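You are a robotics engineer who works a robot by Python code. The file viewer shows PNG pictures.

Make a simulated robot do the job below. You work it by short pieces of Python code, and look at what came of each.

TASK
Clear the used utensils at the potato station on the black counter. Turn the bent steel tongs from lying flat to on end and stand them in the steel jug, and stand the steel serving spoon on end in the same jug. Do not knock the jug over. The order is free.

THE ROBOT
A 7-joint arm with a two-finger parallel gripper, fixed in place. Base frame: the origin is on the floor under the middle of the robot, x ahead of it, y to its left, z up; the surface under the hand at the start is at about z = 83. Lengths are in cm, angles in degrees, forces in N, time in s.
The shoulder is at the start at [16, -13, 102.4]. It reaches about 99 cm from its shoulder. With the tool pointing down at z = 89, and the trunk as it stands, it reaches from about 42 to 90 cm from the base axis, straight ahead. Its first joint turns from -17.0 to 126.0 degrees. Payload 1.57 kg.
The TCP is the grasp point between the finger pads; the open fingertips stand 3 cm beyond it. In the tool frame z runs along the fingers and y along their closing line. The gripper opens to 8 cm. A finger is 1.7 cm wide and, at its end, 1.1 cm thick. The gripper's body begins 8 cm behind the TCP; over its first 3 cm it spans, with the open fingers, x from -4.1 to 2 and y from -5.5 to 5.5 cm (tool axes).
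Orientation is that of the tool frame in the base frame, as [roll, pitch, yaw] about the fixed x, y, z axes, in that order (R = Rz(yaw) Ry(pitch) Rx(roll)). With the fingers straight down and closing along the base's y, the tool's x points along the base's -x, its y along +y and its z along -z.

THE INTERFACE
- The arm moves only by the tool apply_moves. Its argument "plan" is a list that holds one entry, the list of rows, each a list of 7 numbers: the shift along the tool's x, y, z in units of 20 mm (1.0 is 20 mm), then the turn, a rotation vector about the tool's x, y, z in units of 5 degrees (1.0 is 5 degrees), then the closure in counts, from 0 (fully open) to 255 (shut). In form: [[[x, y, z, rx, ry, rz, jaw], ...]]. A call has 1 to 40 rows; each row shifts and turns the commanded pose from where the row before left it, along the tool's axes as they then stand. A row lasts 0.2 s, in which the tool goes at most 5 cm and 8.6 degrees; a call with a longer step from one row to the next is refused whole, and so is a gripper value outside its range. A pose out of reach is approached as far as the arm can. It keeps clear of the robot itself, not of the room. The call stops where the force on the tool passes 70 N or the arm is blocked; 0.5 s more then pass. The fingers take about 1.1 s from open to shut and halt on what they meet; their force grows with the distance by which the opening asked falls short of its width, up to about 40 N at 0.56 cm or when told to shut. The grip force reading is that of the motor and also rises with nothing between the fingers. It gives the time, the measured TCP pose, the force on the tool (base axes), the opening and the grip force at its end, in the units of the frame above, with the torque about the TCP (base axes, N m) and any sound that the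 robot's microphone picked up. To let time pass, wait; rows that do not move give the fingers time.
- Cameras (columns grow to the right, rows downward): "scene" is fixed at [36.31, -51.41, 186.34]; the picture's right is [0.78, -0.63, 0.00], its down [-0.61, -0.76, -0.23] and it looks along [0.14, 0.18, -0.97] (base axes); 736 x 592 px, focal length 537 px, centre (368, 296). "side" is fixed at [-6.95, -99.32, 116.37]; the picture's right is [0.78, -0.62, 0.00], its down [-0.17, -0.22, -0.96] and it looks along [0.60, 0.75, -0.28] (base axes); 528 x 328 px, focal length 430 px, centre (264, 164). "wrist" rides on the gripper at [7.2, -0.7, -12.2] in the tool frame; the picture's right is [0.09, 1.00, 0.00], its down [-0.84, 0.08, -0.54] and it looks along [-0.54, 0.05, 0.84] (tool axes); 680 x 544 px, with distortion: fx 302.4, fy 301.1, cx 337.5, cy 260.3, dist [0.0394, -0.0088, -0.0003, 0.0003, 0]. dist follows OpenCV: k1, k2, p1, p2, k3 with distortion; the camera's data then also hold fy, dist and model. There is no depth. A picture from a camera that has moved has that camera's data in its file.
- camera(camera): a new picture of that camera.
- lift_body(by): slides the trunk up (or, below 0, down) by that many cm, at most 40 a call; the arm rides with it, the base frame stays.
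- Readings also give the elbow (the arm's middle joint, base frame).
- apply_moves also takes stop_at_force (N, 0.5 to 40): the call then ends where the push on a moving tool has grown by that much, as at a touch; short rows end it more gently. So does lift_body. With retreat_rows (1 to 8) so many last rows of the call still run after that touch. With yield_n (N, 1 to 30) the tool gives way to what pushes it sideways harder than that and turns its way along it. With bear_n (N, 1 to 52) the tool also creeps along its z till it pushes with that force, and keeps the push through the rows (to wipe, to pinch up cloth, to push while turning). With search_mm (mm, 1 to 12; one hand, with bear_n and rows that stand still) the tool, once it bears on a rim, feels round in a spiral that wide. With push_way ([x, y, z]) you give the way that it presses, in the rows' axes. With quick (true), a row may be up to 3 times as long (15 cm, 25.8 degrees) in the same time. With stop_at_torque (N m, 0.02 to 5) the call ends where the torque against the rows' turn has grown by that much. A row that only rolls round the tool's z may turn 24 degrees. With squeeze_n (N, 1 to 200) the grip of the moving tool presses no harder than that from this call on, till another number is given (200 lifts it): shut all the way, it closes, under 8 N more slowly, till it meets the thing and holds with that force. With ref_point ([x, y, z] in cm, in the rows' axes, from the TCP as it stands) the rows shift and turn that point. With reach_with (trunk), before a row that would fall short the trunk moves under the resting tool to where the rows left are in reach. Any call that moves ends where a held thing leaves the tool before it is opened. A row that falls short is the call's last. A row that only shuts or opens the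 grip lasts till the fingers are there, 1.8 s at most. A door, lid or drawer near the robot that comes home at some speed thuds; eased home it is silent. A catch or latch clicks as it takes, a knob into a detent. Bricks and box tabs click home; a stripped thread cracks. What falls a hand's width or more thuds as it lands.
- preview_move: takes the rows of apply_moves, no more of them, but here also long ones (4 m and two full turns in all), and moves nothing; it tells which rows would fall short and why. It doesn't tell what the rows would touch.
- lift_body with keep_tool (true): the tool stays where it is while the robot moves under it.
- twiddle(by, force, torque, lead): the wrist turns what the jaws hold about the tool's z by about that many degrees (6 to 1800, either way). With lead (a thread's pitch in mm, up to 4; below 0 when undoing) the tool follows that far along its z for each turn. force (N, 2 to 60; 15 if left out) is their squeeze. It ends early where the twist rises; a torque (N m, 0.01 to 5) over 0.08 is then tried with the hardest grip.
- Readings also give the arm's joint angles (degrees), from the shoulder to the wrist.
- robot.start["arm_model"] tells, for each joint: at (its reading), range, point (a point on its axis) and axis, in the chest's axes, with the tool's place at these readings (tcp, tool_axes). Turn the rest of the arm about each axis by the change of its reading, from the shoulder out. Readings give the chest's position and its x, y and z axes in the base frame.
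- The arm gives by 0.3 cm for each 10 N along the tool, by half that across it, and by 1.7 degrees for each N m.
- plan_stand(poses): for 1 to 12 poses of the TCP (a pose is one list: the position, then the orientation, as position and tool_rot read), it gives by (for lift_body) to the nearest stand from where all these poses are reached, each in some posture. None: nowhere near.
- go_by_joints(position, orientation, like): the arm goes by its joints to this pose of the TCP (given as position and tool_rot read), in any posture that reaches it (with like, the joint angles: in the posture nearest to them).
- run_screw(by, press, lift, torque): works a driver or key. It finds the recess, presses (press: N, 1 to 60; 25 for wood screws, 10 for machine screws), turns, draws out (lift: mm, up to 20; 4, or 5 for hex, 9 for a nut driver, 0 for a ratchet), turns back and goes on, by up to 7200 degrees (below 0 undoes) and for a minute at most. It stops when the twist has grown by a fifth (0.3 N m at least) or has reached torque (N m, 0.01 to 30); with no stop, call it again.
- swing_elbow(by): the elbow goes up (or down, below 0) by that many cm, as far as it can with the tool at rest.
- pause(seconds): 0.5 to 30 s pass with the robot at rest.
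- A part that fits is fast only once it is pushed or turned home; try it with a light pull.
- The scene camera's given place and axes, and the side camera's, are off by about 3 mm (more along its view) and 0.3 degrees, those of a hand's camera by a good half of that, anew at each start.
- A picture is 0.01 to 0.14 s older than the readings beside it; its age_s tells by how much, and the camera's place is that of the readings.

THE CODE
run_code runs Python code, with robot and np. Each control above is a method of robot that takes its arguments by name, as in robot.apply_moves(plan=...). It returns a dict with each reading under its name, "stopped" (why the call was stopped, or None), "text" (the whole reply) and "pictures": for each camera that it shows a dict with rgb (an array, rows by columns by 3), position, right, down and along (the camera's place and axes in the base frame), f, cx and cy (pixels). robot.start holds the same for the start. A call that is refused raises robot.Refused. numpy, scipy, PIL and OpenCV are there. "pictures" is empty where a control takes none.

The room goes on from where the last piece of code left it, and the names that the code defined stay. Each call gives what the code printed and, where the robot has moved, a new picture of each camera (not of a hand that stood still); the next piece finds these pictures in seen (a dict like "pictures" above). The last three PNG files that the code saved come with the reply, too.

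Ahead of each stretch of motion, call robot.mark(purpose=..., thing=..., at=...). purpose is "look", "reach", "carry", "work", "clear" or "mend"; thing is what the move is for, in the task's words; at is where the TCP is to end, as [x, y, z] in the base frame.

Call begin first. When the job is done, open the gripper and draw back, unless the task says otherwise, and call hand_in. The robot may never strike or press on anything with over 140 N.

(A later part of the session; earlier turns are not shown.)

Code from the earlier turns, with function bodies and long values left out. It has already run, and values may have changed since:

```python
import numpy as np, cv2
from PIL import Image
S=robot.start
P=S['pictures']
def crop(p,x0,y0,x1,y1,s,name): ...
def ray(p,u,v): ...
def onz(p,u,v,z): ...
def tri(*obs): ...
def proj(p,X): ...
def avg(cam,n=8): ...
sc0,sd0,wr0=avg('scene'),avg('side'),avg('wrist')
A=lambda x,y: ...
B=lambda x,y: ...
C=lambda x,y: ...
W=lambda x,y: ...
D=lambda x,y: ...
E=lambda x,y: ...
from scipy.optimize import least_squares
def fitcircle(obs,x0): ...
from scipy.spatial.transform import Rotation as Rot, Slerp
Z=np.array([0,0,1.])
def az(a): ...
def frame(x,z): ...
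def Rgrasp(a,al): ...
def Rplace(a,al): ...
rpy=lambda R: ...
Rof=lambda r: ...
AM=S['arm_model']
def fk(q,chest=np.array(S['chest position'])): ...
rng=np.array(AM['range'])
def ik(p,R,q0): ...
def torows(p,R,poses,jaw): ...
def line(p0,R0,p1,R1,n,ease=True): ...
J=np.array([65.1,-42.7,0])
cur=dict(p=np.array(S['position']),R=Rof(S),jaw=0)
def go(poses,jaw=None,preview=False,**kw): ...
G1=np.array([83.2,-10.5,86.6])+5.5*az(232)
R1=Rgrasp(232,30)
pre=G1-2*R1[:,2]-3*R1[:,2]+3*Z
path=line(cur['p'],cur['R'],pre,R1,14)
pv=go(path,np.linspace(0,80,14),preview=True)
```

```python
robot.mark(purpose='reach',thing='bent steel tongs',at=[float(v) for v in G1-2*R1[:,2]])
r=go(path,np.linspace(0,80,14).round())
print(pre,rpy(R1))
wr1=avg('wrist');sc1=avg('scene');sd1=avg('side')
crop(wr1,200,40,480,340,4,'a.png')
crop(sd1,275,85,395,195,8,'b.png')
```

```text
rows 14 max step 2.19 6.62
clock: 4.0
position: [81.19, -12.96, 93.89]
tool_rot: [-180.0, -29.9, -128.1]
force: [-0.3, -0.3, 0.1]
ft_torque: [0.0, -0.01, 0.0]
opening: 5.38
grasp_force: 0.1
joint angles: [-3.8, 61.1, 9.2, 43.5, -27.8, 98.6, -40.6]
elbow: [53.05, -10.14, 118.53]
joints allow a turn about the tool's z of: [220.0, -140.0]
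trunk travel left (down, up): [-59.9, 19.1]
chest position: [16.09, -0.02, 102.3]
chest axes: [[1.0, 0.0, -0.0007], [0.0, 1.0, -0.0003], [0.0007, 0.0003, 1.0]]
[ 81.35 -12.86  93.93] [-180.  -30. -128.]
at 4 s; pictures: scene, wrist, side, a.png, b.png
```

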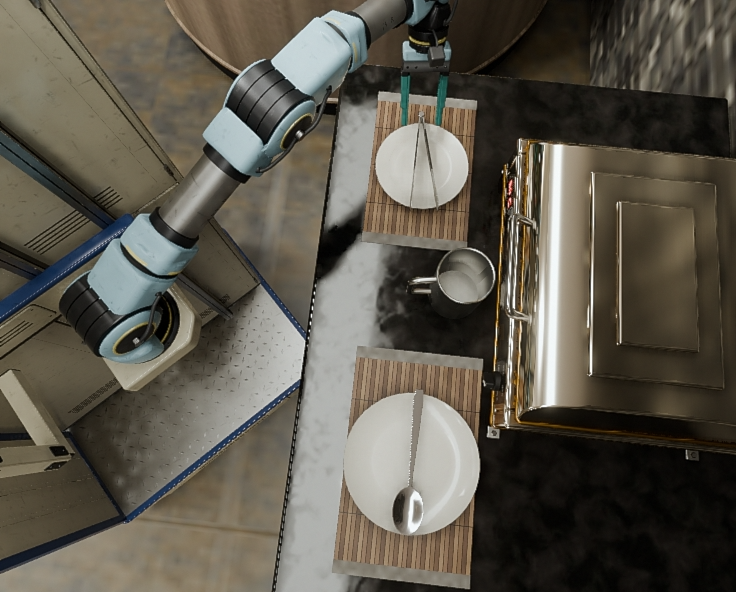

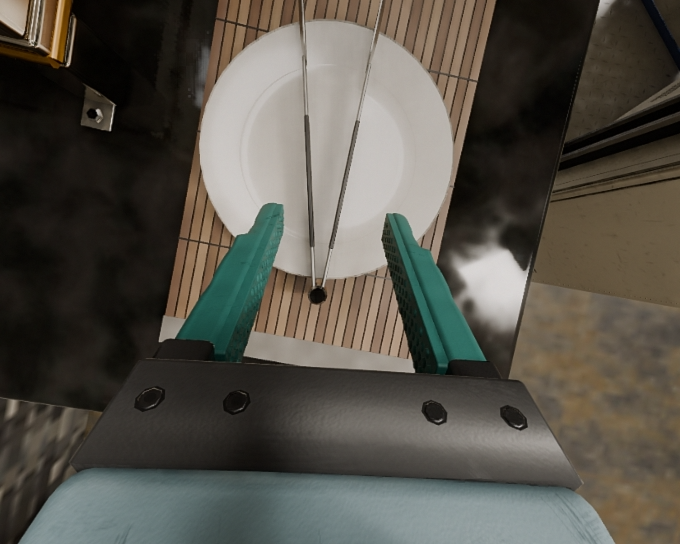

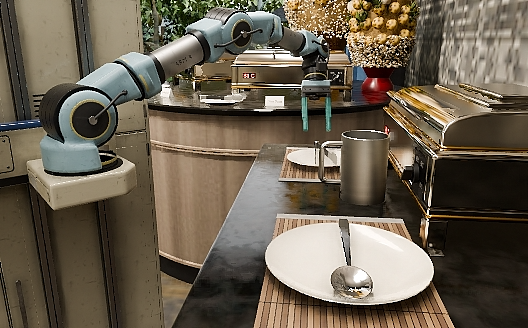

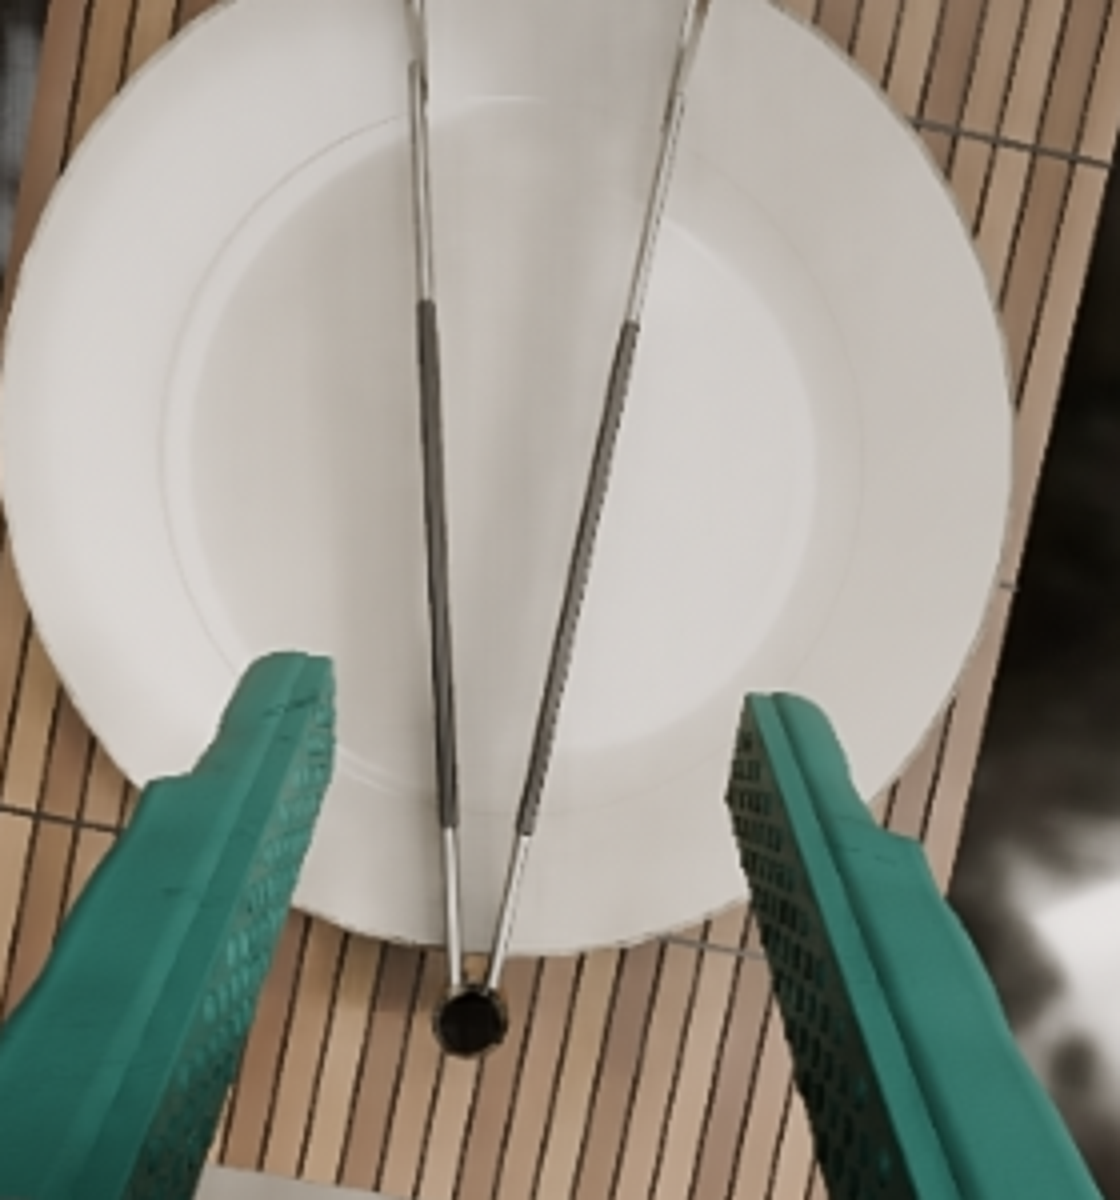

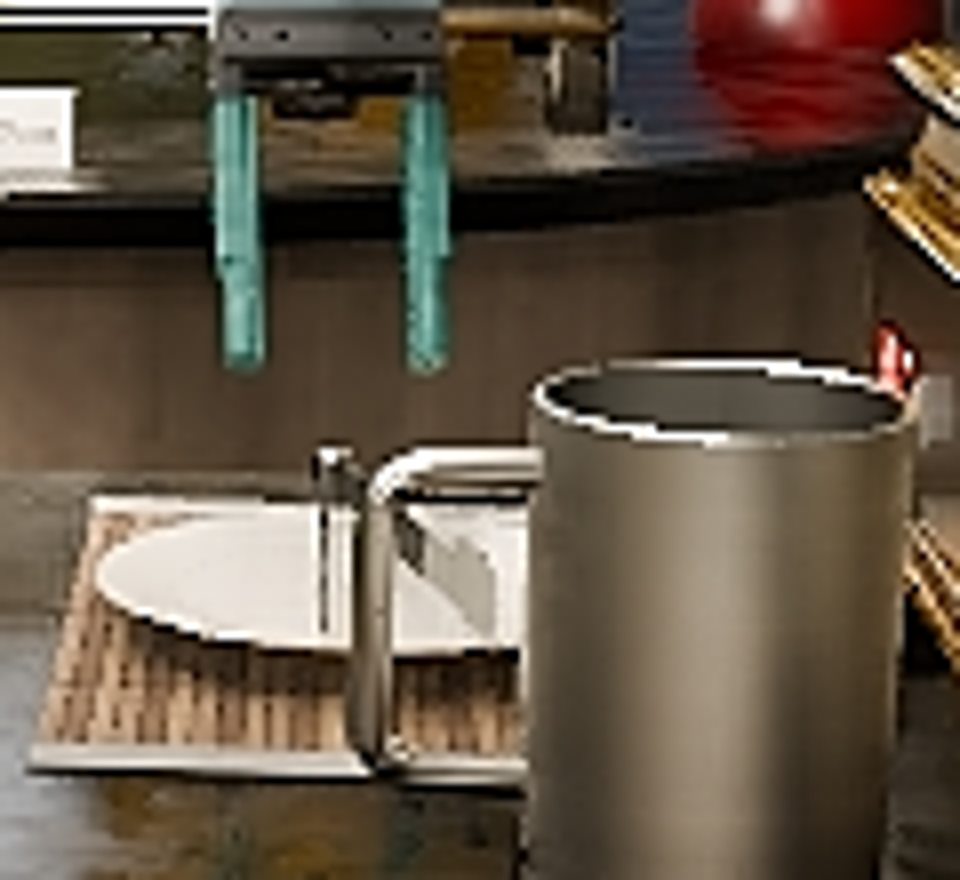

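```python
mk=lambda p,x0,y0,s:(lambda x,y:(p,x0+(x+.5)/s-.5,y0+(y+.5)/s-.5))
V=mk(wr1,200,40,4);F=mk(sd1,275,85,8)
print('hinge',tri(V(470,1022),W(1052,893)))
print('gripL',tri(V(631,322),W(643,510)))
print('gripR',tri(V(426,300),W(566,622)))
print('mat line end',tri(V(1108,165),(wr0,0,0)) if 0 else '', tri(V(1017,586),W(1029,269)))
print('mat corner',tri((wr1,412,361),(wr0,359,229)))
print('plate',*fitcircle([W(590,128),W(1114,620),W(268,420),W(900,222),W(400,760),W(600,900),V(1013,440),V(520,955),V(100,120),V(900,110),V(100,715),V(900,765),V(350,925),(wr1,330,20)],[77,-17,85,10]))
p,R=cur['p'],cur['R']
for sy in(-1,1):
  for sx in (-1,1):
    X=p+R@[sx*.85,sy*2.69,3];print(sy,sx,(proj(wr1,X)-[200,40]+.5)*4,(proj(sd1,p+R@[sx*.85,sy*3.2,3])-[275,85]+.5)*8,(proj(sc1,p+R@[sx*.85,sy*3.2,3])-[385,60]+.5)*10)
crop(sc1,385,60,465,150,10,'a.png')
```

```text
hinge (array([ 83.95, -10.82,  86.93]), [0.11, 0.11])
gripL (array([ 75.01, -19.3 ,  86.97]), [0.04, 0.04])
gripR (array([ 77.75, -21.46,  86.96]), [0.04, 0.04])
mat line end  (array([ 70.01, -11.6 ,  83.24]), [0.06, 0.06])
mat corner (array([81.35, -0.31, 83.27]), [0.86, 0.86])
plate [ 77.45 -18.99  84.83   9.5 ] [ 0.03 -1.07  0.62  2.52  3.2   3.13 -0.59  0.92 -0.4   0.08 -2.71 -0.57  0.53 -1.61]
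-1 -1 [[357.21 761.96]] [[425.8  373.12]] [[548.28 647.85]]
-1 1 [[357.77 648.81]] [[432.98 358.27]] [[557.09 692.24]]
1 -1 [[733.58 792.89]] [[248.51 373.38]] [[224.6  651.37]]
1 1 [[755.51 683.37]] [[253.3  358.53]] [[229.83 695.82]]
at 4 s; pictures: a.png
```

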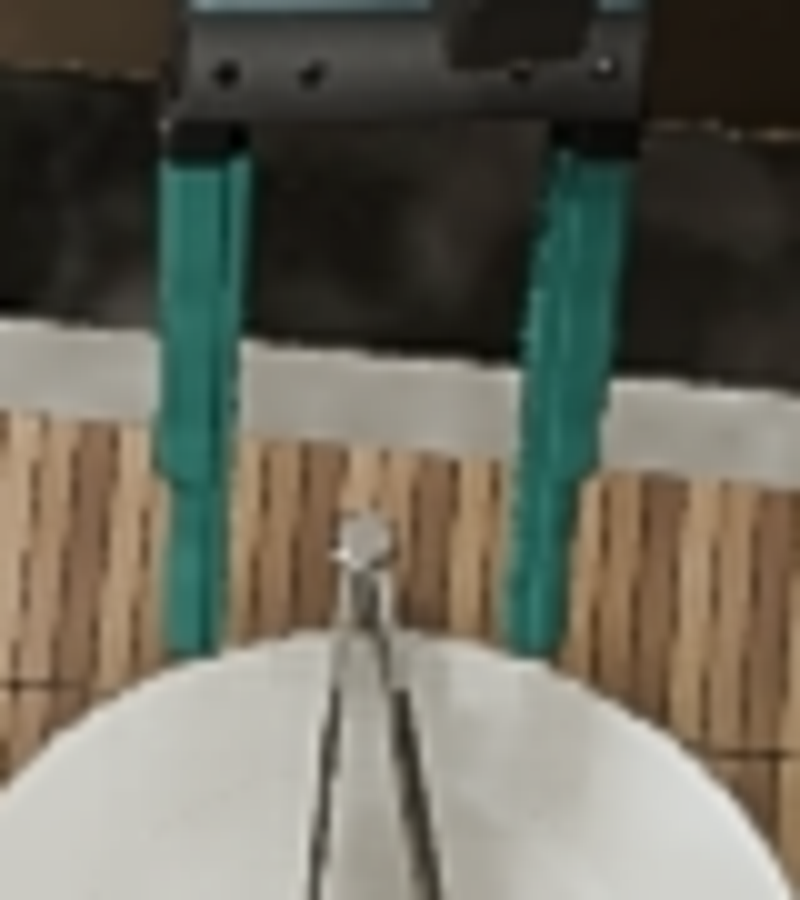

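```python
for p_,n_ in [(sc0,'scene'),(sc1,'scene'),(sd0,'side'),(sd1,'side'),(wr0,'wrist'),(wr1,'wrist')]: p_['name']=n_
CAL={'scene':np.zeros(6),'side':np.zeros(6),'wrist':np.zeros(6)}
def cor(p,cal=None):
    c=(cal or CAL)[p['name']];M=np.stack([p['right'],p['down'],p['along']],1);M2=M@Rot.from_rotvec(np.radians(c[3:])).as_matrix()
    q=dict(p);q.update(position=p['position']+M@c[:3],right=M2[:,0],down=M2[:,1],along=M2[:,2]);return q
H=mk(sc1,385,60,10)
p,R=cur['p'],cur['R']
# known: list of (obs list averaged -> midpoint) 
known=[(p+R@[.8,0,3],[V(331,657),V(748,693)]),(p+R@[-.8,0,3],[V(333,760),V(726,797)]),
       (p+R@[.8,0,3],[H(192,659),H(530,657)]),(p+R@[-.8,0,3],[F(243,374),F(427,374)])]
p0,R0=np.array(S['position']),Rof(S)
a0=mk(sc0,270,0,7)
known+=[(p0+R0@[.8,4.05,3],[a0(412,387)]),(p0+R0@[-.8,4.05,3],[a0(461,354)])]
pts={'hinge':[V(470,1022),W(1052,893),E(316,140),D(418,165)],'gL':[V(631,322),W(643,510),E(243,690)],'gR':[V(426,300),W(566,622),E(418,688)],
'tipL':[E(205,1105),W(228,148)],'tipR':[E(474,1105),W(124,370),D(618,375)],
'm1':[V(1017,586),W(1029,269),A(107,423)],'m2':[A(143,56),C(183,186),(wr0,359,229)],'m3':[A(635,102),(wr0,254,305)],'m4':[A(57,805),C(142,356)],
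'm5':[B(137,30),C(135,520)],'m6':[B(766,96),C(763,546)],'m7':[V(1108,165),A(84,611)],'m8':[W(1287,562),A(127,236)],'m9':[(wr1,179,237),A(617,281)],
'send':[B(447,249),C(467,545)],'sneck':[B(403,732),C(496,778)],'stip':[B(385,975),C(520,943)]}
def BA():
    names=list(pts);X0=np.concatenate([tri(*pts[n])[0] for n in names])
    def res(x):
        cal={'scene':x[:6],'side':x[6:12],'wrist':x[12:18]};X=x[19:].reshape(-1,3);r=[]
        sg=np.array([.3,.3,.5,.3,.3,.3]);r+=[x[:6]/sg,x[6:12]/sg,x[12:18]/sg/.55]
        for K,obs in known: r.append((proj(cor(obs[0][0],cal),K)[0]-np.mean([o[1:] for o in obs],0))/(1.0 if obs[0][0]['name']=='wrist' else .5))
        for n,Xi in zip(names,X):
            for o in pts[n]: r.append((proj(cor(o[0],cal),Xi)[0]-o[1:])/(.8 if o[0]['name']=='wrist' else .5))
            if n[0]=='m': r.append([(Xi[2]-x[18])/.05])
        return np.concatenate(r)
    s=least_squares(res,np.r_[np.zeros(18),83.2,X0],loss='soft_l1')
    CAL.update(scene=s.x[:6],side=s.x[6:12],wrist=s.x[12:18]);print(CAL,'mat z',s.x[18],'rms',np.sqrt(np.mean(s.fun**2)),np.abs(s.fun).max())
    return dict(zip(names,s.x[19:].reshape(-1,3)))
X=BA()
for n in X:print(n,X[n])
cc=lambda L:[(cor(o[0]),o[1],o[2]) for o in L]
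jugobs=[A(581,838),A(729,985),A(590,1119),A(433,975),A(480,873),A(690,885),A(690,1076),A(475,1070),D(665,92),D(1148,110),D(900,50),D(900,158),D(750,58),D(750,140)]
print('jug',*fitcircle(cc(jugobs),[65,-43,97,5]))
print('plate1',*fitcircle(cc([W(590,128),W(1114,620),W(268,420),W(900,222),W(400,760),W(600,900),V(1013,440),V(520,955),V(100,120),V(900,110),V(100,715),V(900,765),V(350,925),A(128,420),A(593,440),A(360,644),A(330,214),D(120,315),D(400,415)]),[77,-17,85,10]))
```

```text
{'scene': array([ 0.27, -0.02,  0.84, -0.18,  0.19,  0.12]), 'side': array([ 0.08, -0.01, -0.16,  0.04, -0.  ,  0.05]), 'wrist': array([ 0.23, -0.06, -0.04,  0.02, -0.08,  0.12])} mat z 83.32803483426062 rms 0.6314724152591639 3.207446041200477
hinge [ 83.8  -10.7   86.98]
gL [ 74.81 -19.18  86.99]
gR [ 77.54 -21.35  87.  ]
tipL [ 68.6  -25.53  87.02]
tipR [ 72.75 -28.88  86.89]
m1 [ 69.86 -11.49  83.32]
m2 [81.86  0.61 83.34]
m3 [ 96.84 -14.28  83.33]
m4 [ 57.88 -23.41  83.31]
m5 [ 44.03 -39.37  83.33]
m6 [ 61.11 -56.4   83.34]
m7 [ 63.94 -17.53  83.32]
m8 [75.93 -5.48 83.32]
m9 [ 90.67 -20.2   83.34]
send [ 47.67 -53.15  85.97]
sneck [ 35.6  -64.93  86.2 ]
stip [ 29.97 -70.58  86.19]
jug [ 65.12 -43.19  97.03   5.02] [-0.33  0.16 -0.08  0.35 -0.22  0.27 -0.2  -0.12 -0.07 -0.09  0.57  0.33  0.26  0.37]
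plate1 [ 77.24 -18.9   84.96   9.47] [-0.41  0.09 -0.97  3.04  2.33  2.75 -0.93  0.64 -0.08 -0.08 -2.69 -0.96  0.34 -0.41  0.54 -0.16  0.99 -0.13 -0.16]
at 4 s; pictures: none, as the robot has not moved
```

```python
G1=np.array([83.8,-10.7,86.0])+4.9*az(231.5);R1=Rgrasp(231.5,30)
T1=G1-2*R1[:,2]
robot.mark(purpose='reach',thing='bent steel tongs',at=[float(v) for v in T1])
r=go(line(cur['p'],cur['R'],T1,R1,8),np.array([95,110,118,118,118,118,118,118]),stop_at_force=6)
print(T1)
if r['stopped'] is None:
    r=go([(cur['p'],cur['R'])]*2,255)
wr2=avg('wrist');wr2['name']='wrist'
crop(wr2,200,0,480,340,3,'a.png')
```

```text
rows 8 max step 1.19 0.08
clock: 7.3
position: [81.49, -13.59, 87.87]
tool_rot: [179.8, -30.2, -128.1]
force: [1.0, -0.3, 0.0]
ft_torque: [0.01, 0.0, 0.02]
opening: 4.24
grasp_force: 0.1
joint angles: [-3.2, 64.6, 8.8, 46.3, -27.9, 92.8, -38.9]
elbow: [53.83, -10.06, 116.05]
joints allow a turn about the tool's z of: [220.0, -140.0]
trunk travel left (down, up): [-59.9, 19.1]
chest position: [16.09, -0.02, 102.3]
chest axes: [[1.0, 0.0, -0.0007], [0.0, 1.0, -0.0002], [0.0007, 0.0002, 1.0]]
[ 81.37 -13.75  87.73]
rows 2 max step 0.0 0.0
clock: 8.5
position: [81.5, -13.56, 87.85]
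tool_rot: [179.8, -30.2, -128.3]
force: [-0.4, 0.0, -0.3]
mean force: [-0.3, -0.01, 0.23]
ft_torque: [0.03, 0.02, -0.02]
opening: 0.66
grasp_force: 40.1
joint angles: [-3.2, 64.8, 8.7, 45.9, -27.8, 93.1, -38.7]
elbow: [54.18, -10.2, 116.02]
joints allow a turn about the tool's z of: [220.0, -140.0]
trunk travel left (down, up): [-59.9, 19.1]
chest position: [16.09, -0.03, 102.3]
chest axes: [[1.0, 0.0, -0.0007], [0.0, 1.0, -0.0002], [0.0007, 0.0002, 1.0]]
heard: thud
at 9 s; pictures: scene, wrist, side, a.png
```

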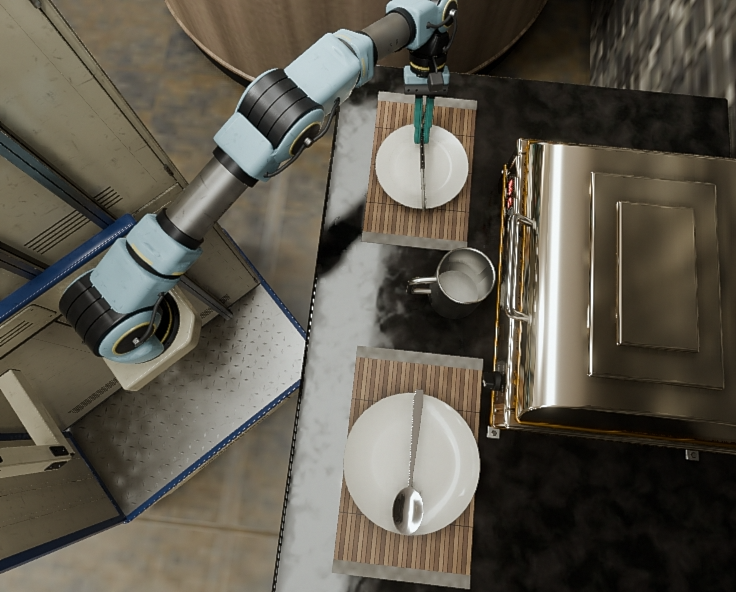

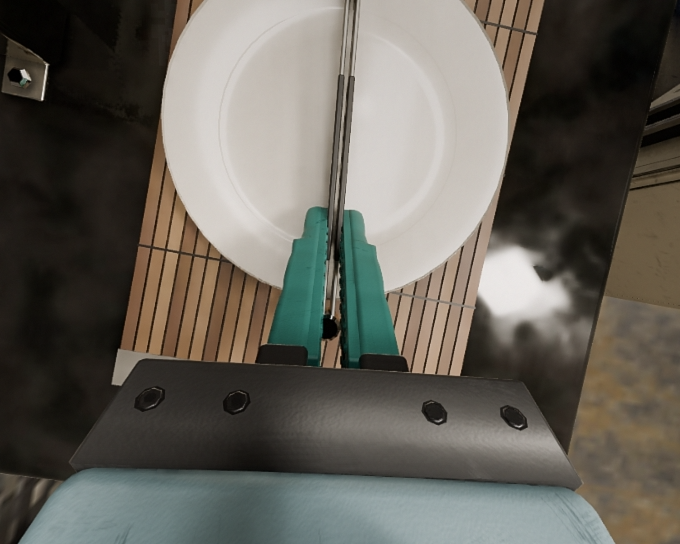

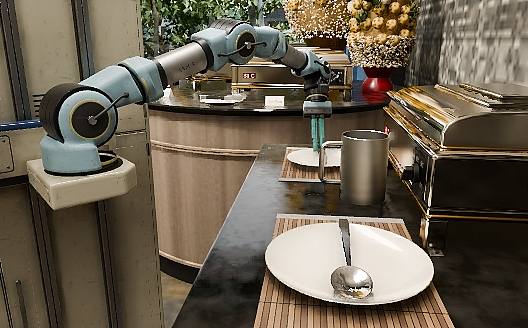

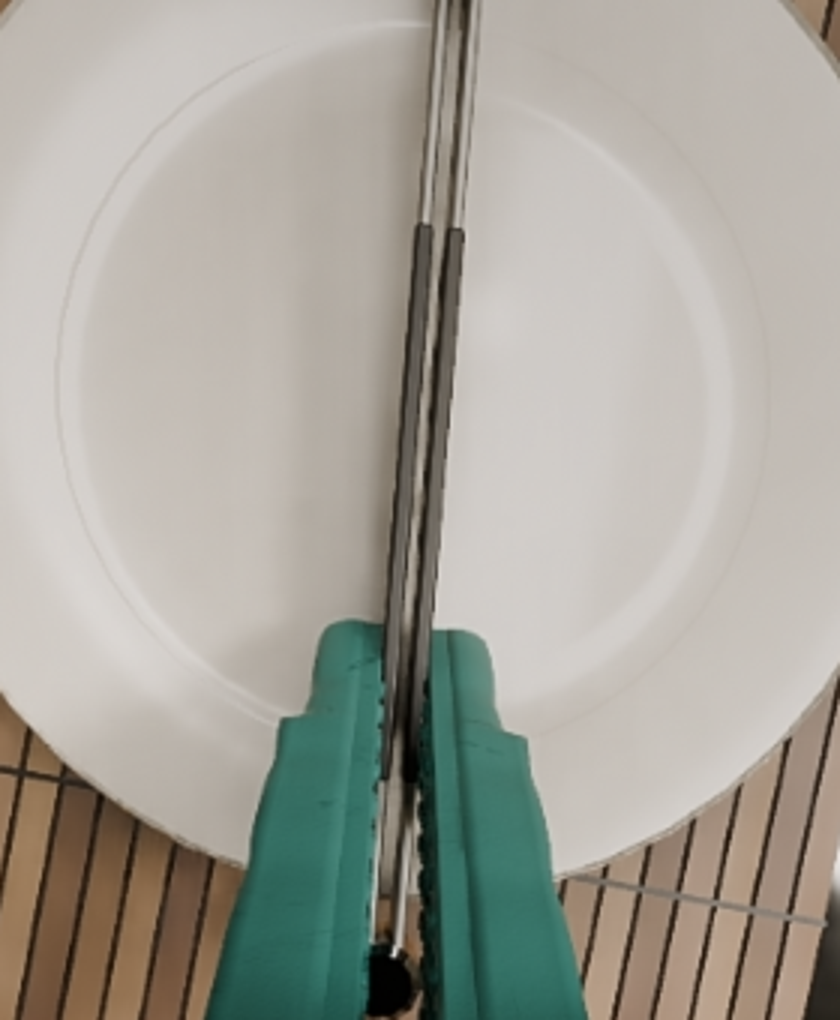

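```python
cs=mk(sc0,460,120,3);cd=mk(sd0,360,60,6)
uv=lambda X:np.array([(X[0]+X[1])/2**.5,(X[0]-X[1])/2**.5,X[2]])
for n,o in [('handle far',[cs(158,292),cd(172,198)]),('rim far',[cs(178,58),cd(142,288)]),('rim near',[cs(143,922),cd(455,580)]),('top plate near',[cs(388,766),cd(772,268)]),('top2 near',[cs(476,672),cd(852,218)])]:
    x,e=tri(*cc(o));print(n,x,e,'uv',uv(x))
J=np.array([65.12,-43.19,0]);print('jug uv',uv(J))
p,R=cur['p'],cur['R']
hin=R.T@(np.array([83.8,-10.7,85.85])-p);tip=R.T@(np.array([70.6,-27.35,86.85])-p)
print(hin,tip)
hin[1]=0;tip[1]=0
ax=(tip-hin)/np.linalg.norm(tip-hin);al1=np.degrees(np.arctan2(ax[2],ax[0]));print('in-hand angle',al1)
def bez(P,t):
    P=[np.array(x,float) for x in P]
    while len(P)>1:P=[a+(b-a)*t for a,b in zip(P[:-1],P[1:])]
    return P[0]
sm=lambda t:(lambda s:s*s*(3-2*s))(np.clip(t,0,1))
def slerp(R0,R1,t):return R0@Rot.from_rotvec(Rot.from_matrix(R0.T@R1).as_rotvec()*t).as_matrix()
HA=10
Ra=Rplace(HA,al1);t0=p+R@tip;t1=J+100*Z
n=30;path=[]
for i in range(1,n+1):
    s=i/n;Ri=slerp(R,Ra,sm((s-.12)/.88));ti=bez([t0,t0+14*Z,(t0+t1)/2*[1,1,0]+103*Z,t1],sm(s))
    path.append((ti-Ri@tip,Ri))
q=np.array(cur['r']['joint angles'])
for pp,RR in path[1::2]:
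    q,e=ik(pp,RR,q);ti=pp+RR@tip
    print('tcp',uv(pp),'tip',uv(ti),'dJ',np.linalg.norm((ti-J)[:2]).round(1),'cam',uv(pp+RR@[7.2,-.7,-12.2]),q.round(0))
pv=go(path,preview=True)
```

```text
handle far [ 74.62 -41.4  105.03] [0.01, 0.01] uv [ 23.49  82.04 105.03]
rim far [ 88.29 -30.5   99.08] [0.03, 0.03] uv [40.86 84.   99.08]
rim near [ 53.2  -66.04  99.17] [0.04, 0.04] uv [-9.08 84.32 99.17]
top plate near [ 66.27 -66.96 106.06] [0.07, 0.07] uv [ -0.49  94.21 106.06]
top2 near [ 72.56 -66.23 106.86] [0.07, 0.07] uv [  4.48  98.14 106.86]
jug uv [15.51 76.59  0.  ]
[-4.18 -0.03 -0.12] [14.69 -0.03  9.71]
in-hand angle 27.505601389916006
tcp [48.04 67.22 88.38] tip [30.58 69.24 87.38] dJ 16.8 cam [ 48.04  67.97 102.54] [ -3.  65.   9.  45. -28.  94. -39.]
tcp [47.99 67.25 89.83] tip [30.53 69.26 88.81] dJ 16.7 cam [ 47.97  67.99 103.99] [ -3.  64.   9.  45. -28.  95. -40.]
tcp [47.78 67.55 92.47] tip [30.34 69.35 90.84] dJ 16.5 cam [ 47.25  68.16 106.63] [ -3.  61.   9.  46. -27.  95. -40.]
tcp [47.22 68.2  96.17] tip [29.92 69.55 93.16] dJ 16.0 cam [ 45.53  68.49 110.25] [ -1.  56.  10.  48. -25.  93. -39.]
tcp [ 46.06  69.14 100.45] tip [29.19 69.91 95.47] dJ 15.2 cam [ 42.72  68.91 114.24] [  3.  50.  11.  53. -23.  89. -38.]
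tcp [ 44.09  70.29 104.9 ] tip [28.11 70.44 97.52] dJ 14.0 cam [ 38.82  69.33 118.03] [  7.  42.  13.  59. -19.  83. -37.]
tcp [ 41.23  71.5  109.08] tip [26.69 71.13 99.16] dJ 12.4 cam [ 33.94  69.65 121.11] [ 14.  35.  14.  65. -14.  75. -38.]
tcp [ 37.52  72.67 112.67] tip [ 25.    71.96 100.31] dJ 10.6 cam [ 28.38  69.79 123.12] [ 21.  27.  15.  73.  -6.  66. -41.]
tcp [ 33.18  73.68 115.4 ] tip [ 23.14  72.87 100.96] dJ 8.5 cam [ 22.53  69.73 123.9 ] [ 30.  20.  16.  81.   4.  57. -47.]
tcp [ 28.54  74.46 117.18] tip [ 21.24  73.79 101.18] dJ 6.4 cam [ 16.87  69.48 123.51] [ 40.  15.  18.  89.  19.  50. -58.]
tcp [ 24.02  74.99 118.06] tip [ 19.43  74.67 101.07] dJ 4.4 cam [ 11.8   69.12 122.22] [ 49.  12.  18.  96.  36.  46. -72.]
tcp [ 20.    75.31 118.24] tip [ 17.85  75.44 100.76] dJ 2.6 cam [  7.64  68.71 120.43] [ 56.  10.  18. 101.  52.  46. -86.]
tcp [ 16.82  75.47 118.  ] tip [ 16.6   76.05 100.4 ] dJ 1.2 cam [  4.57  68.35 118.63] [ 61.   9.  17. 105.  64.  48. -97.]
tcp [ 14.75  75.53 117.66] tip [ 15.79  76.45 100.11] dJ 0.3 cam [  2.68  68.09 117.27] [  64.   10.   16.  108.   71.   50. -103.]
tcp [ 14.01  75.54 117.51] tip [ 15.51  76.59 100.  ] dJ 0.0 cam [  2.02  68.   116.76] [  65.   10.   16.  109.   73.   51. -105.]
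rows 30 max step 2.65 5.66
every row is in reach
at 9 s; pictures: scene, wrist, side
```

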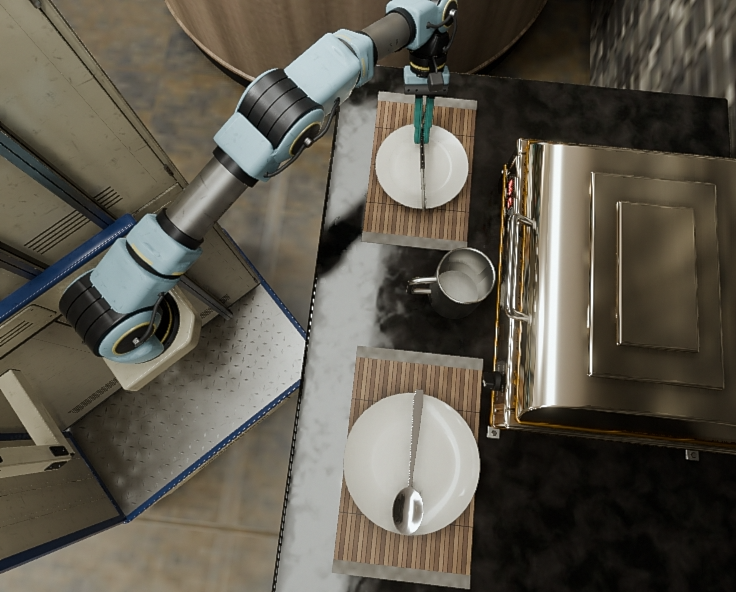

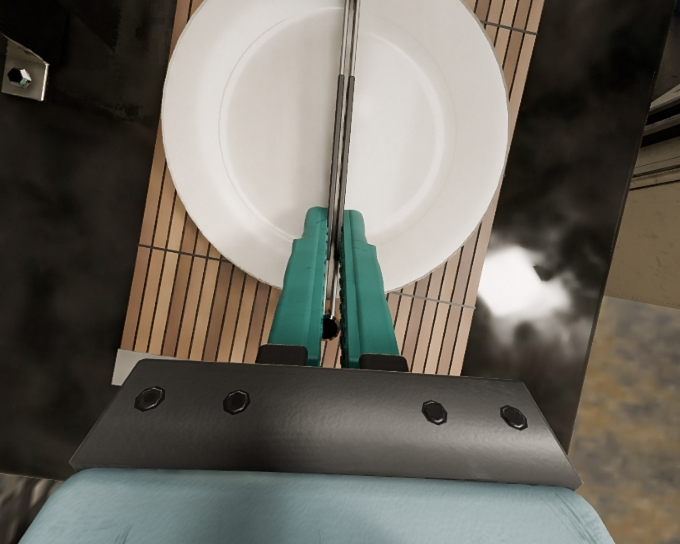

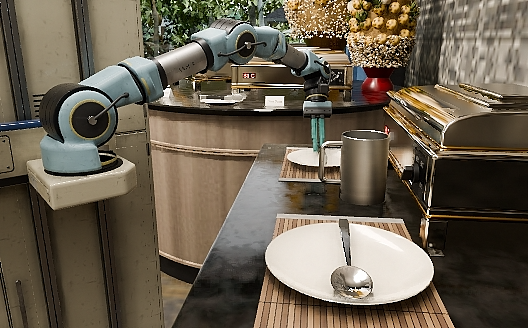

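```python
Rf=Rplace(HA,al1+12.5);Tf=J+83.5*Z+0.3*az(HA)-Rf@tip
robot.mark(purpose='carry',thing='bent steel tongs',at=[float(v) for v in Tf])
r=go(path)
def look():
    o=[]
    for n in('scene','side','wrist'):
        a=avg(n,4);a['name']=n;o.append(cor(a))
    return o
def over(p,Xs,box,s,name):
    x0,y0,x1,y1=box;im=np.array(Image.fromarray(p['rgb'][y0:y1,x0:x1]).resize(((x1-x0)*s,(y1-y0)*s),Image.BICUBIC))
    for u in (proj(p,np.array(Xs))-[x0,y0]+.5)*s: cv2.circle(im,(int(u[0]),int(u[1])),3,(255,0,0),-1)
    Image.fromarray(im).save(name)
ring=[J+97.03*Z+5.02*az(a) for a in range(0,360,30)]
sc,sd,wr=look();p,R=cur['p'],cur['R']
over(sd,ring+[p+R@tip,p+R@hin],(300,0,430,170),6,'a.png')
over(sc,ring+[p+R@tip,p+R@hin],(400,190,560,330),6,'b.png')
```

```text
rows 30 max step 2.65 5.66
clock: 15.1
position: [63.17, -43.67, 117.45]
tool_rot: [179.5, 62.6, -170.3]
force: [-0.6, -0.1, -0.5]
ft_torque: [-0.03, 0.03, -0.03]
opening: 0.66
grasp_force: 39.8
joint angles: [70.3, 10.3, 21.6, 108.9, 72.5, 50.0, -105.1]
elbow: [21.2, -22.67, 141.28]
joints allow a turn about the tool's z of: [270.0, -60.0]
trunk travel left (down, up): [-59.9, 19.1]
chest position: [15.97, -0.07, 102.42]
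chest axes: [[1.0, 0.0, -0.0004], [0.0, 1.0, 0.0002], [0.0004, -0.0002, 1.0]]
at 15 s; pictures: scene, wrist, side, a.png, b.png
```

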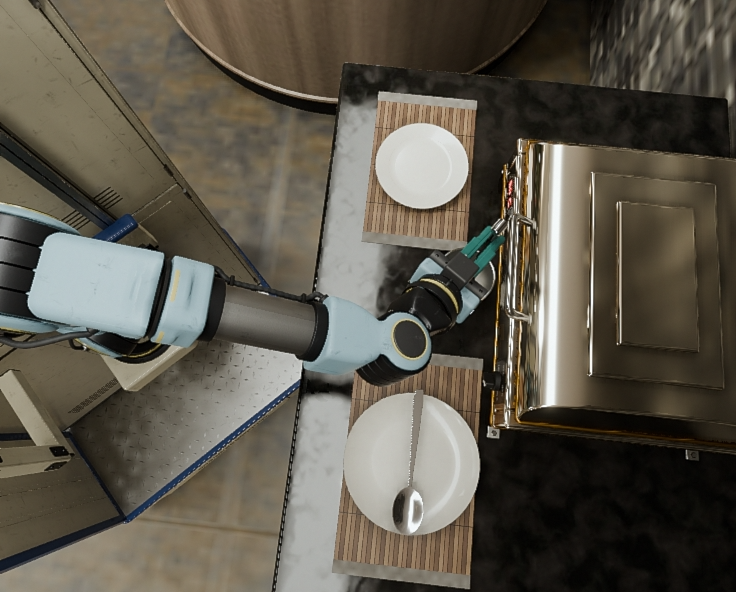

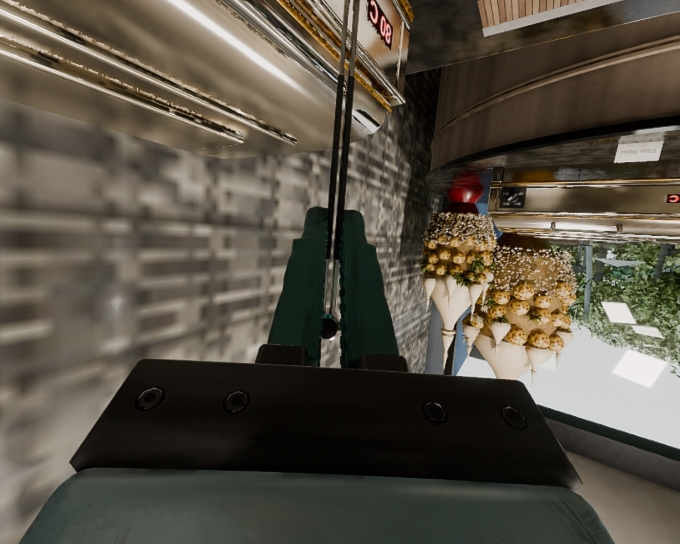

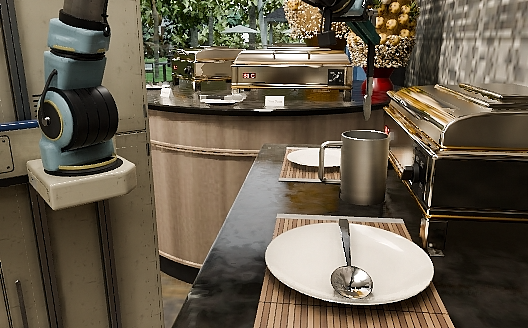

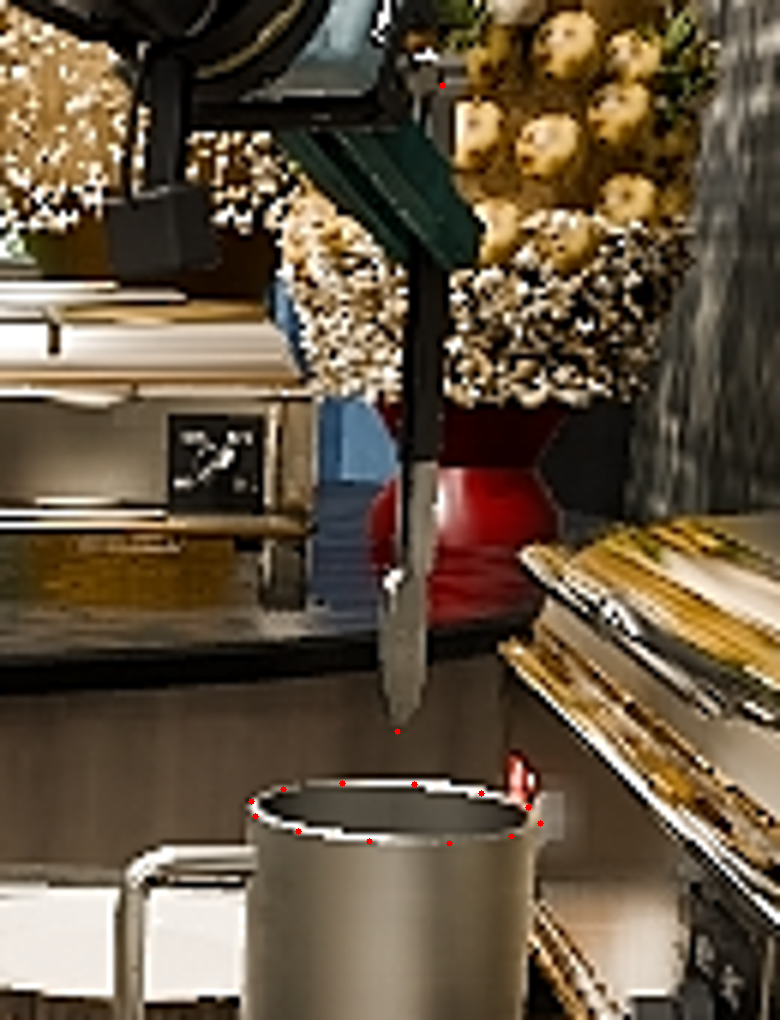

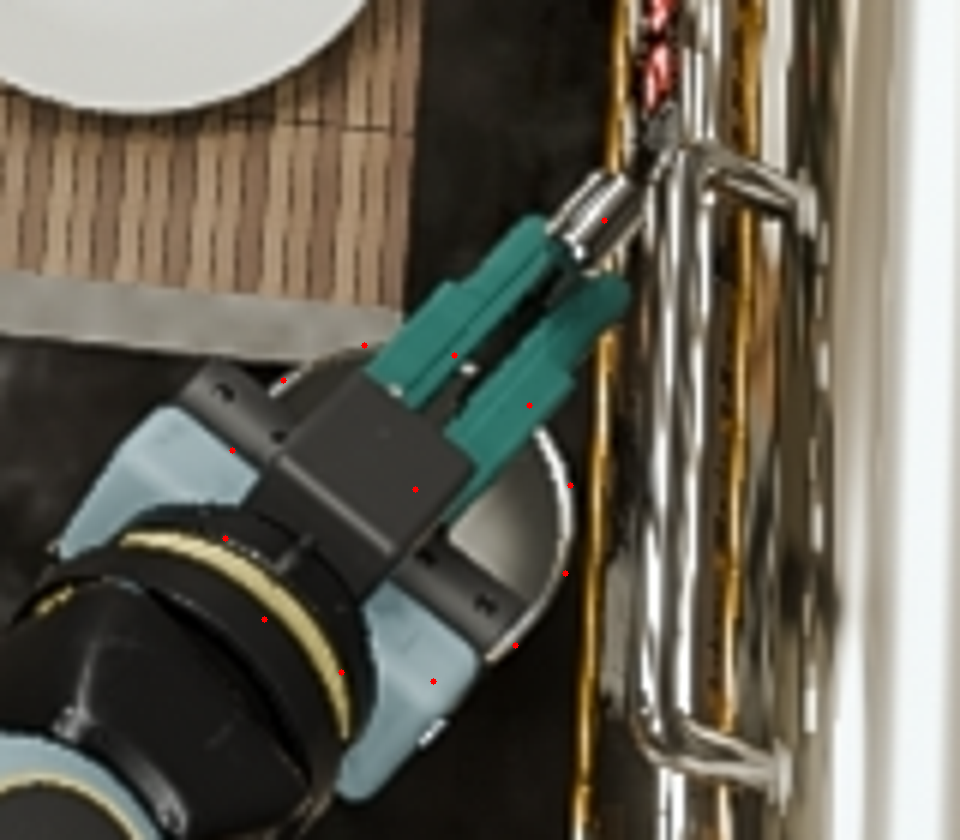

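```python
p,R=cur['p'],cur['R'];t0=p+R@tip;t1=J+85.2*Z+0.3*az(HA)
n=12;path=[]
for i in range(1,n+1):
    s=sm(i/n);Ri=slerp(R,Rf,s);path.append((t0+(t1-t0)*s-Ri@tip,Ri))
r=go(path)
if r['stopped'] is None and np.linalg.norm(r['force'])<3:
    r=go(line(cur['p'],cur['R'],J+82.9*Z+0.3*az(HA)-Rf@tip,Rf,14,False),stop_at_force=2.5)
sc,sd,wr=look();p,R=cur['p'],cur['R'];print('tip',p+R@tip)
over(sd,ring+[p+R@tip,p+R@hin],(300,50,430,220),6,'a.png')
over(sc,ring+[p+R@tip,p+R@hin],(400,190,560,330),6,'b.png')
```

```text
rows 12 max step 1.91 1.56
clock: 17.8
position: [67.37, -42.81, 102.65]
tool_rot: [-179.7, 50.0, -169.9]
force: [0.0, 0.0, -1.0]
ft_torque: [-0.01, 0.0, 0.0]
opening: 0.66
grasp_force: 40.1
joint angles: [61.4, 22.8, 22.1, 111.0, 67.2, 32.2, -107.6]
elbow: [26.42, -28.88, 138.12]
joints allow a turn about the tool's z of: [280.0, -180.0]
trunk travel left (down, up): [-59.9, 19.1]
chest position: [15.98, -0.08, 102.41]
chest axes: [[1.0, 0.0, -0.0004], [0.0, 1.0, 0.0003], [0.0004, -0.0003, 1.0]]
rows 14 max step 0.16 0.02
clock: 20.8
position: [67.44, -42.62, 100.98]
tool_rot: [-179.7, 50.0, -169.9]
force: [-0.2, 0.1, -0.7]
ft_torque: [-0.01, 0.03, 0.0]
opening: 0.66
grasp_force: 39.9
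joint angles: [62.1, 24.5, 23.2, 111.9, 69.7, 30.6, -111.3]
elbow: [26.81, -29.81, 137.51]
joints allow a turn about the tool's z of: [290.0, -180.0]
trunk travel left (down, up): [-59.9, 19.1]
chest position: [15.97, -0.08, 102.41]
chest axes: [[1.0, 0.0, -0.0004], [0.0, 1.0, 0.0003], [0.0004, -0.0003, 1.0]]
stopped in row 13: the force on the tool changed by as much as was asked; the commanded pose now lies on the row's line, as far along as the tool got
tip [ 65.47 -43.02  83.49]
at 21 s; pictures: scene, wrist, side, a.png, b.png
```

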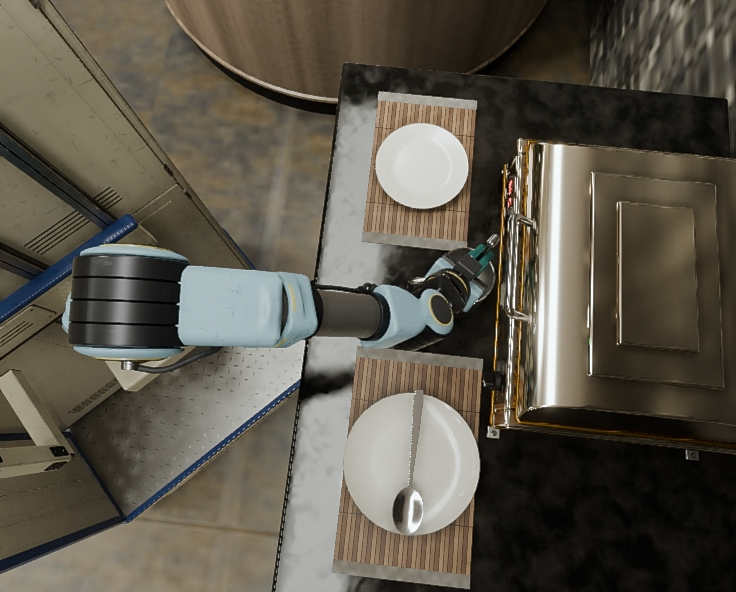

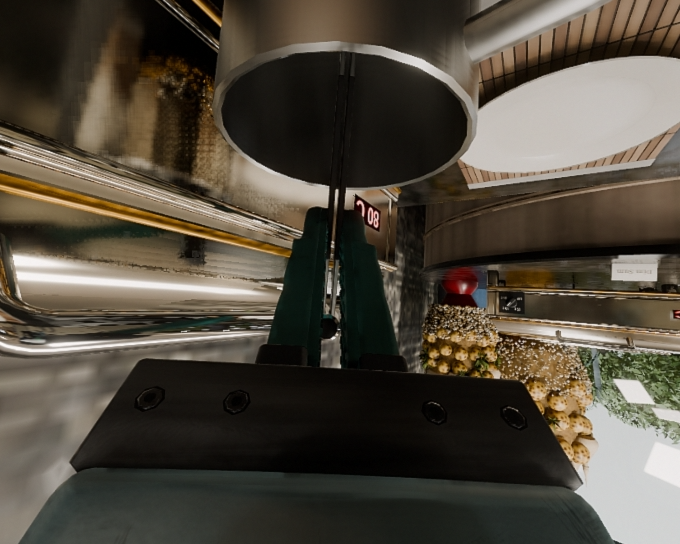

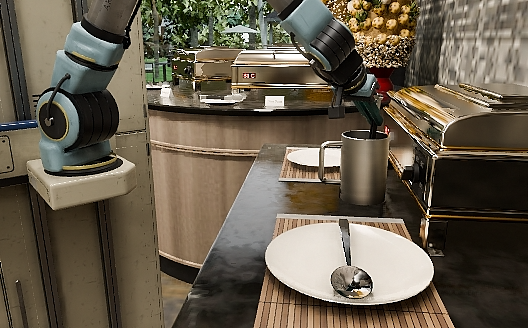

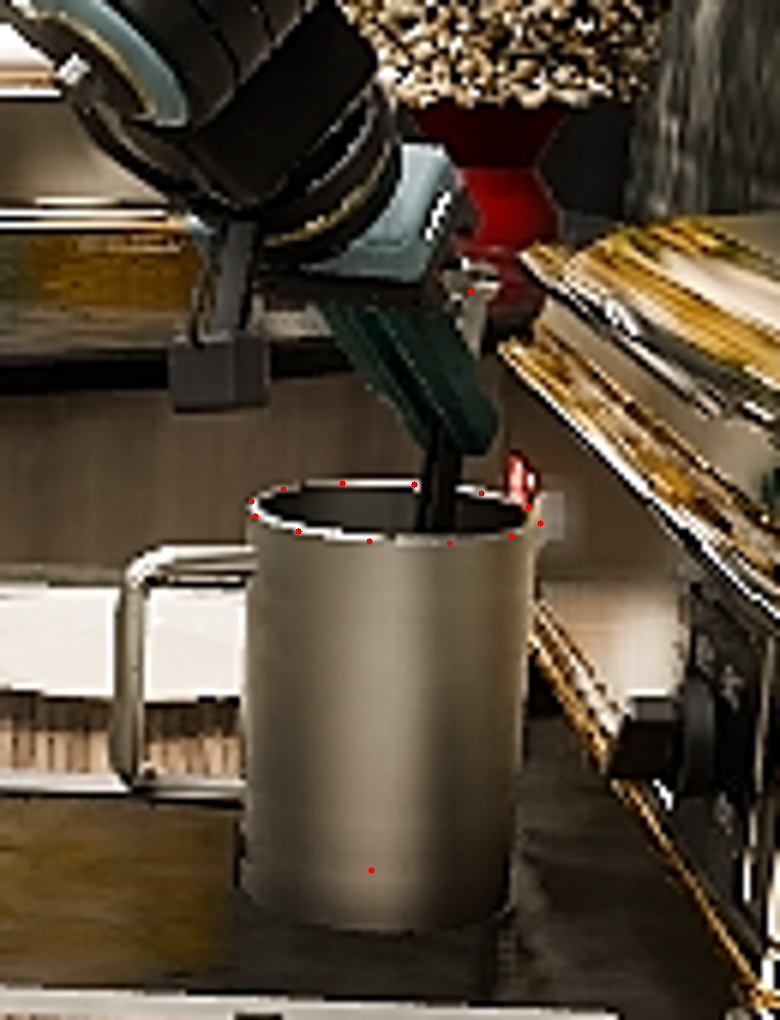

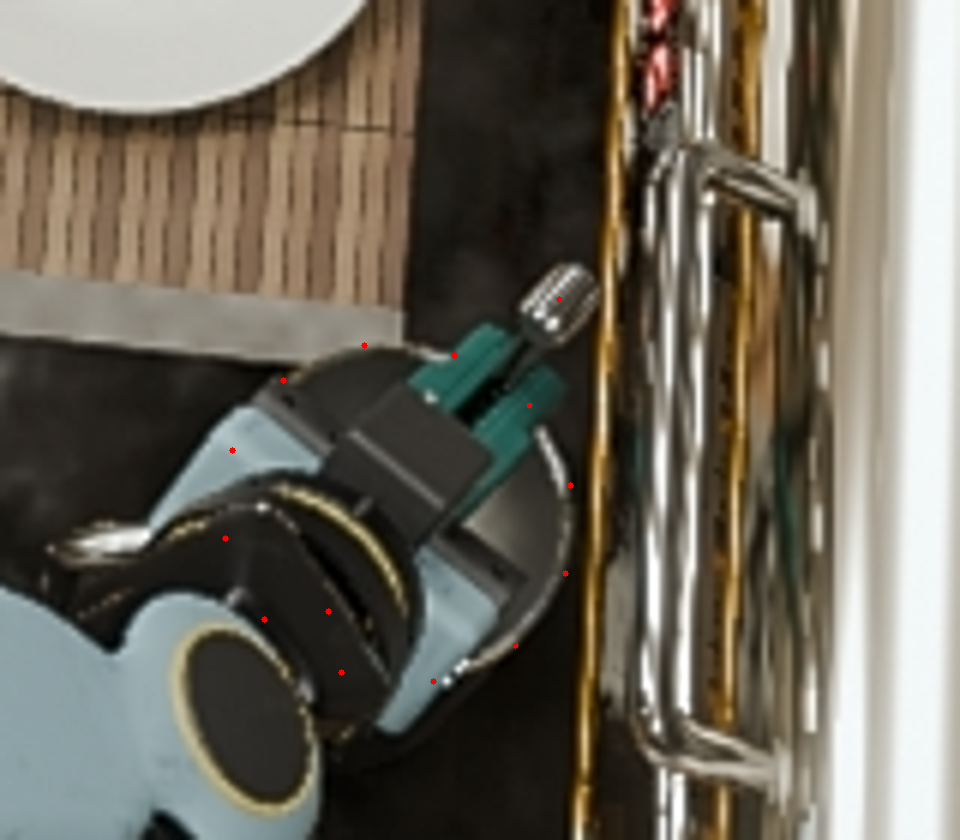

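```python
wr3=wr
robot.mark(purpose='clear',thing='bent steel tongs',at=[float(v) for v in cur['p']-9*cur['R'][:,2]])
r=go([(cur['p'],cur['R'])]*7,np.array([215,203,190,175,155,135,135]))
sc,sd,wr=look()
over(sd,ring,(300,50,430,220),6,'a.png')
over(wr,ring,(180,0,520,360),3,'b.png')
crop(sd0,320,205,390,315,10,'c.png')
```

```text
rows 7 max step 0.0 0.0
clock: 23.0
position: [67.41, -42.61, 100.97]
tool_rot: [-180.0, 49.8, -170.2]
force: [0.6, -0.4, 0.3]
mean force: [0.2, 0.11, 0.2]
ft_torque: [0.04, 0.0, 0.02]
opening: 3.81
grasp_force: 0.0
joint angles: [62.0, 24.5, 23.0, 111.9, 69.4, 30.8, -110.9]
elbow: [26.81, -29.81, 137.51]
joints allow a turn about the tool's z of: [290.0, -180.0]
trunk travel left (down, up): [-59.9, 19.1]
chest position: [15.97, -0.08, 102.42]
chest axes: [[1.0, 0.0, -0.0004], [0.0, 1.0, 0.0002], [0.0004, -0.0002, 1.0]]
at 23 s; pictures: scene, wrist, side, a.png, b.png, c.png
```

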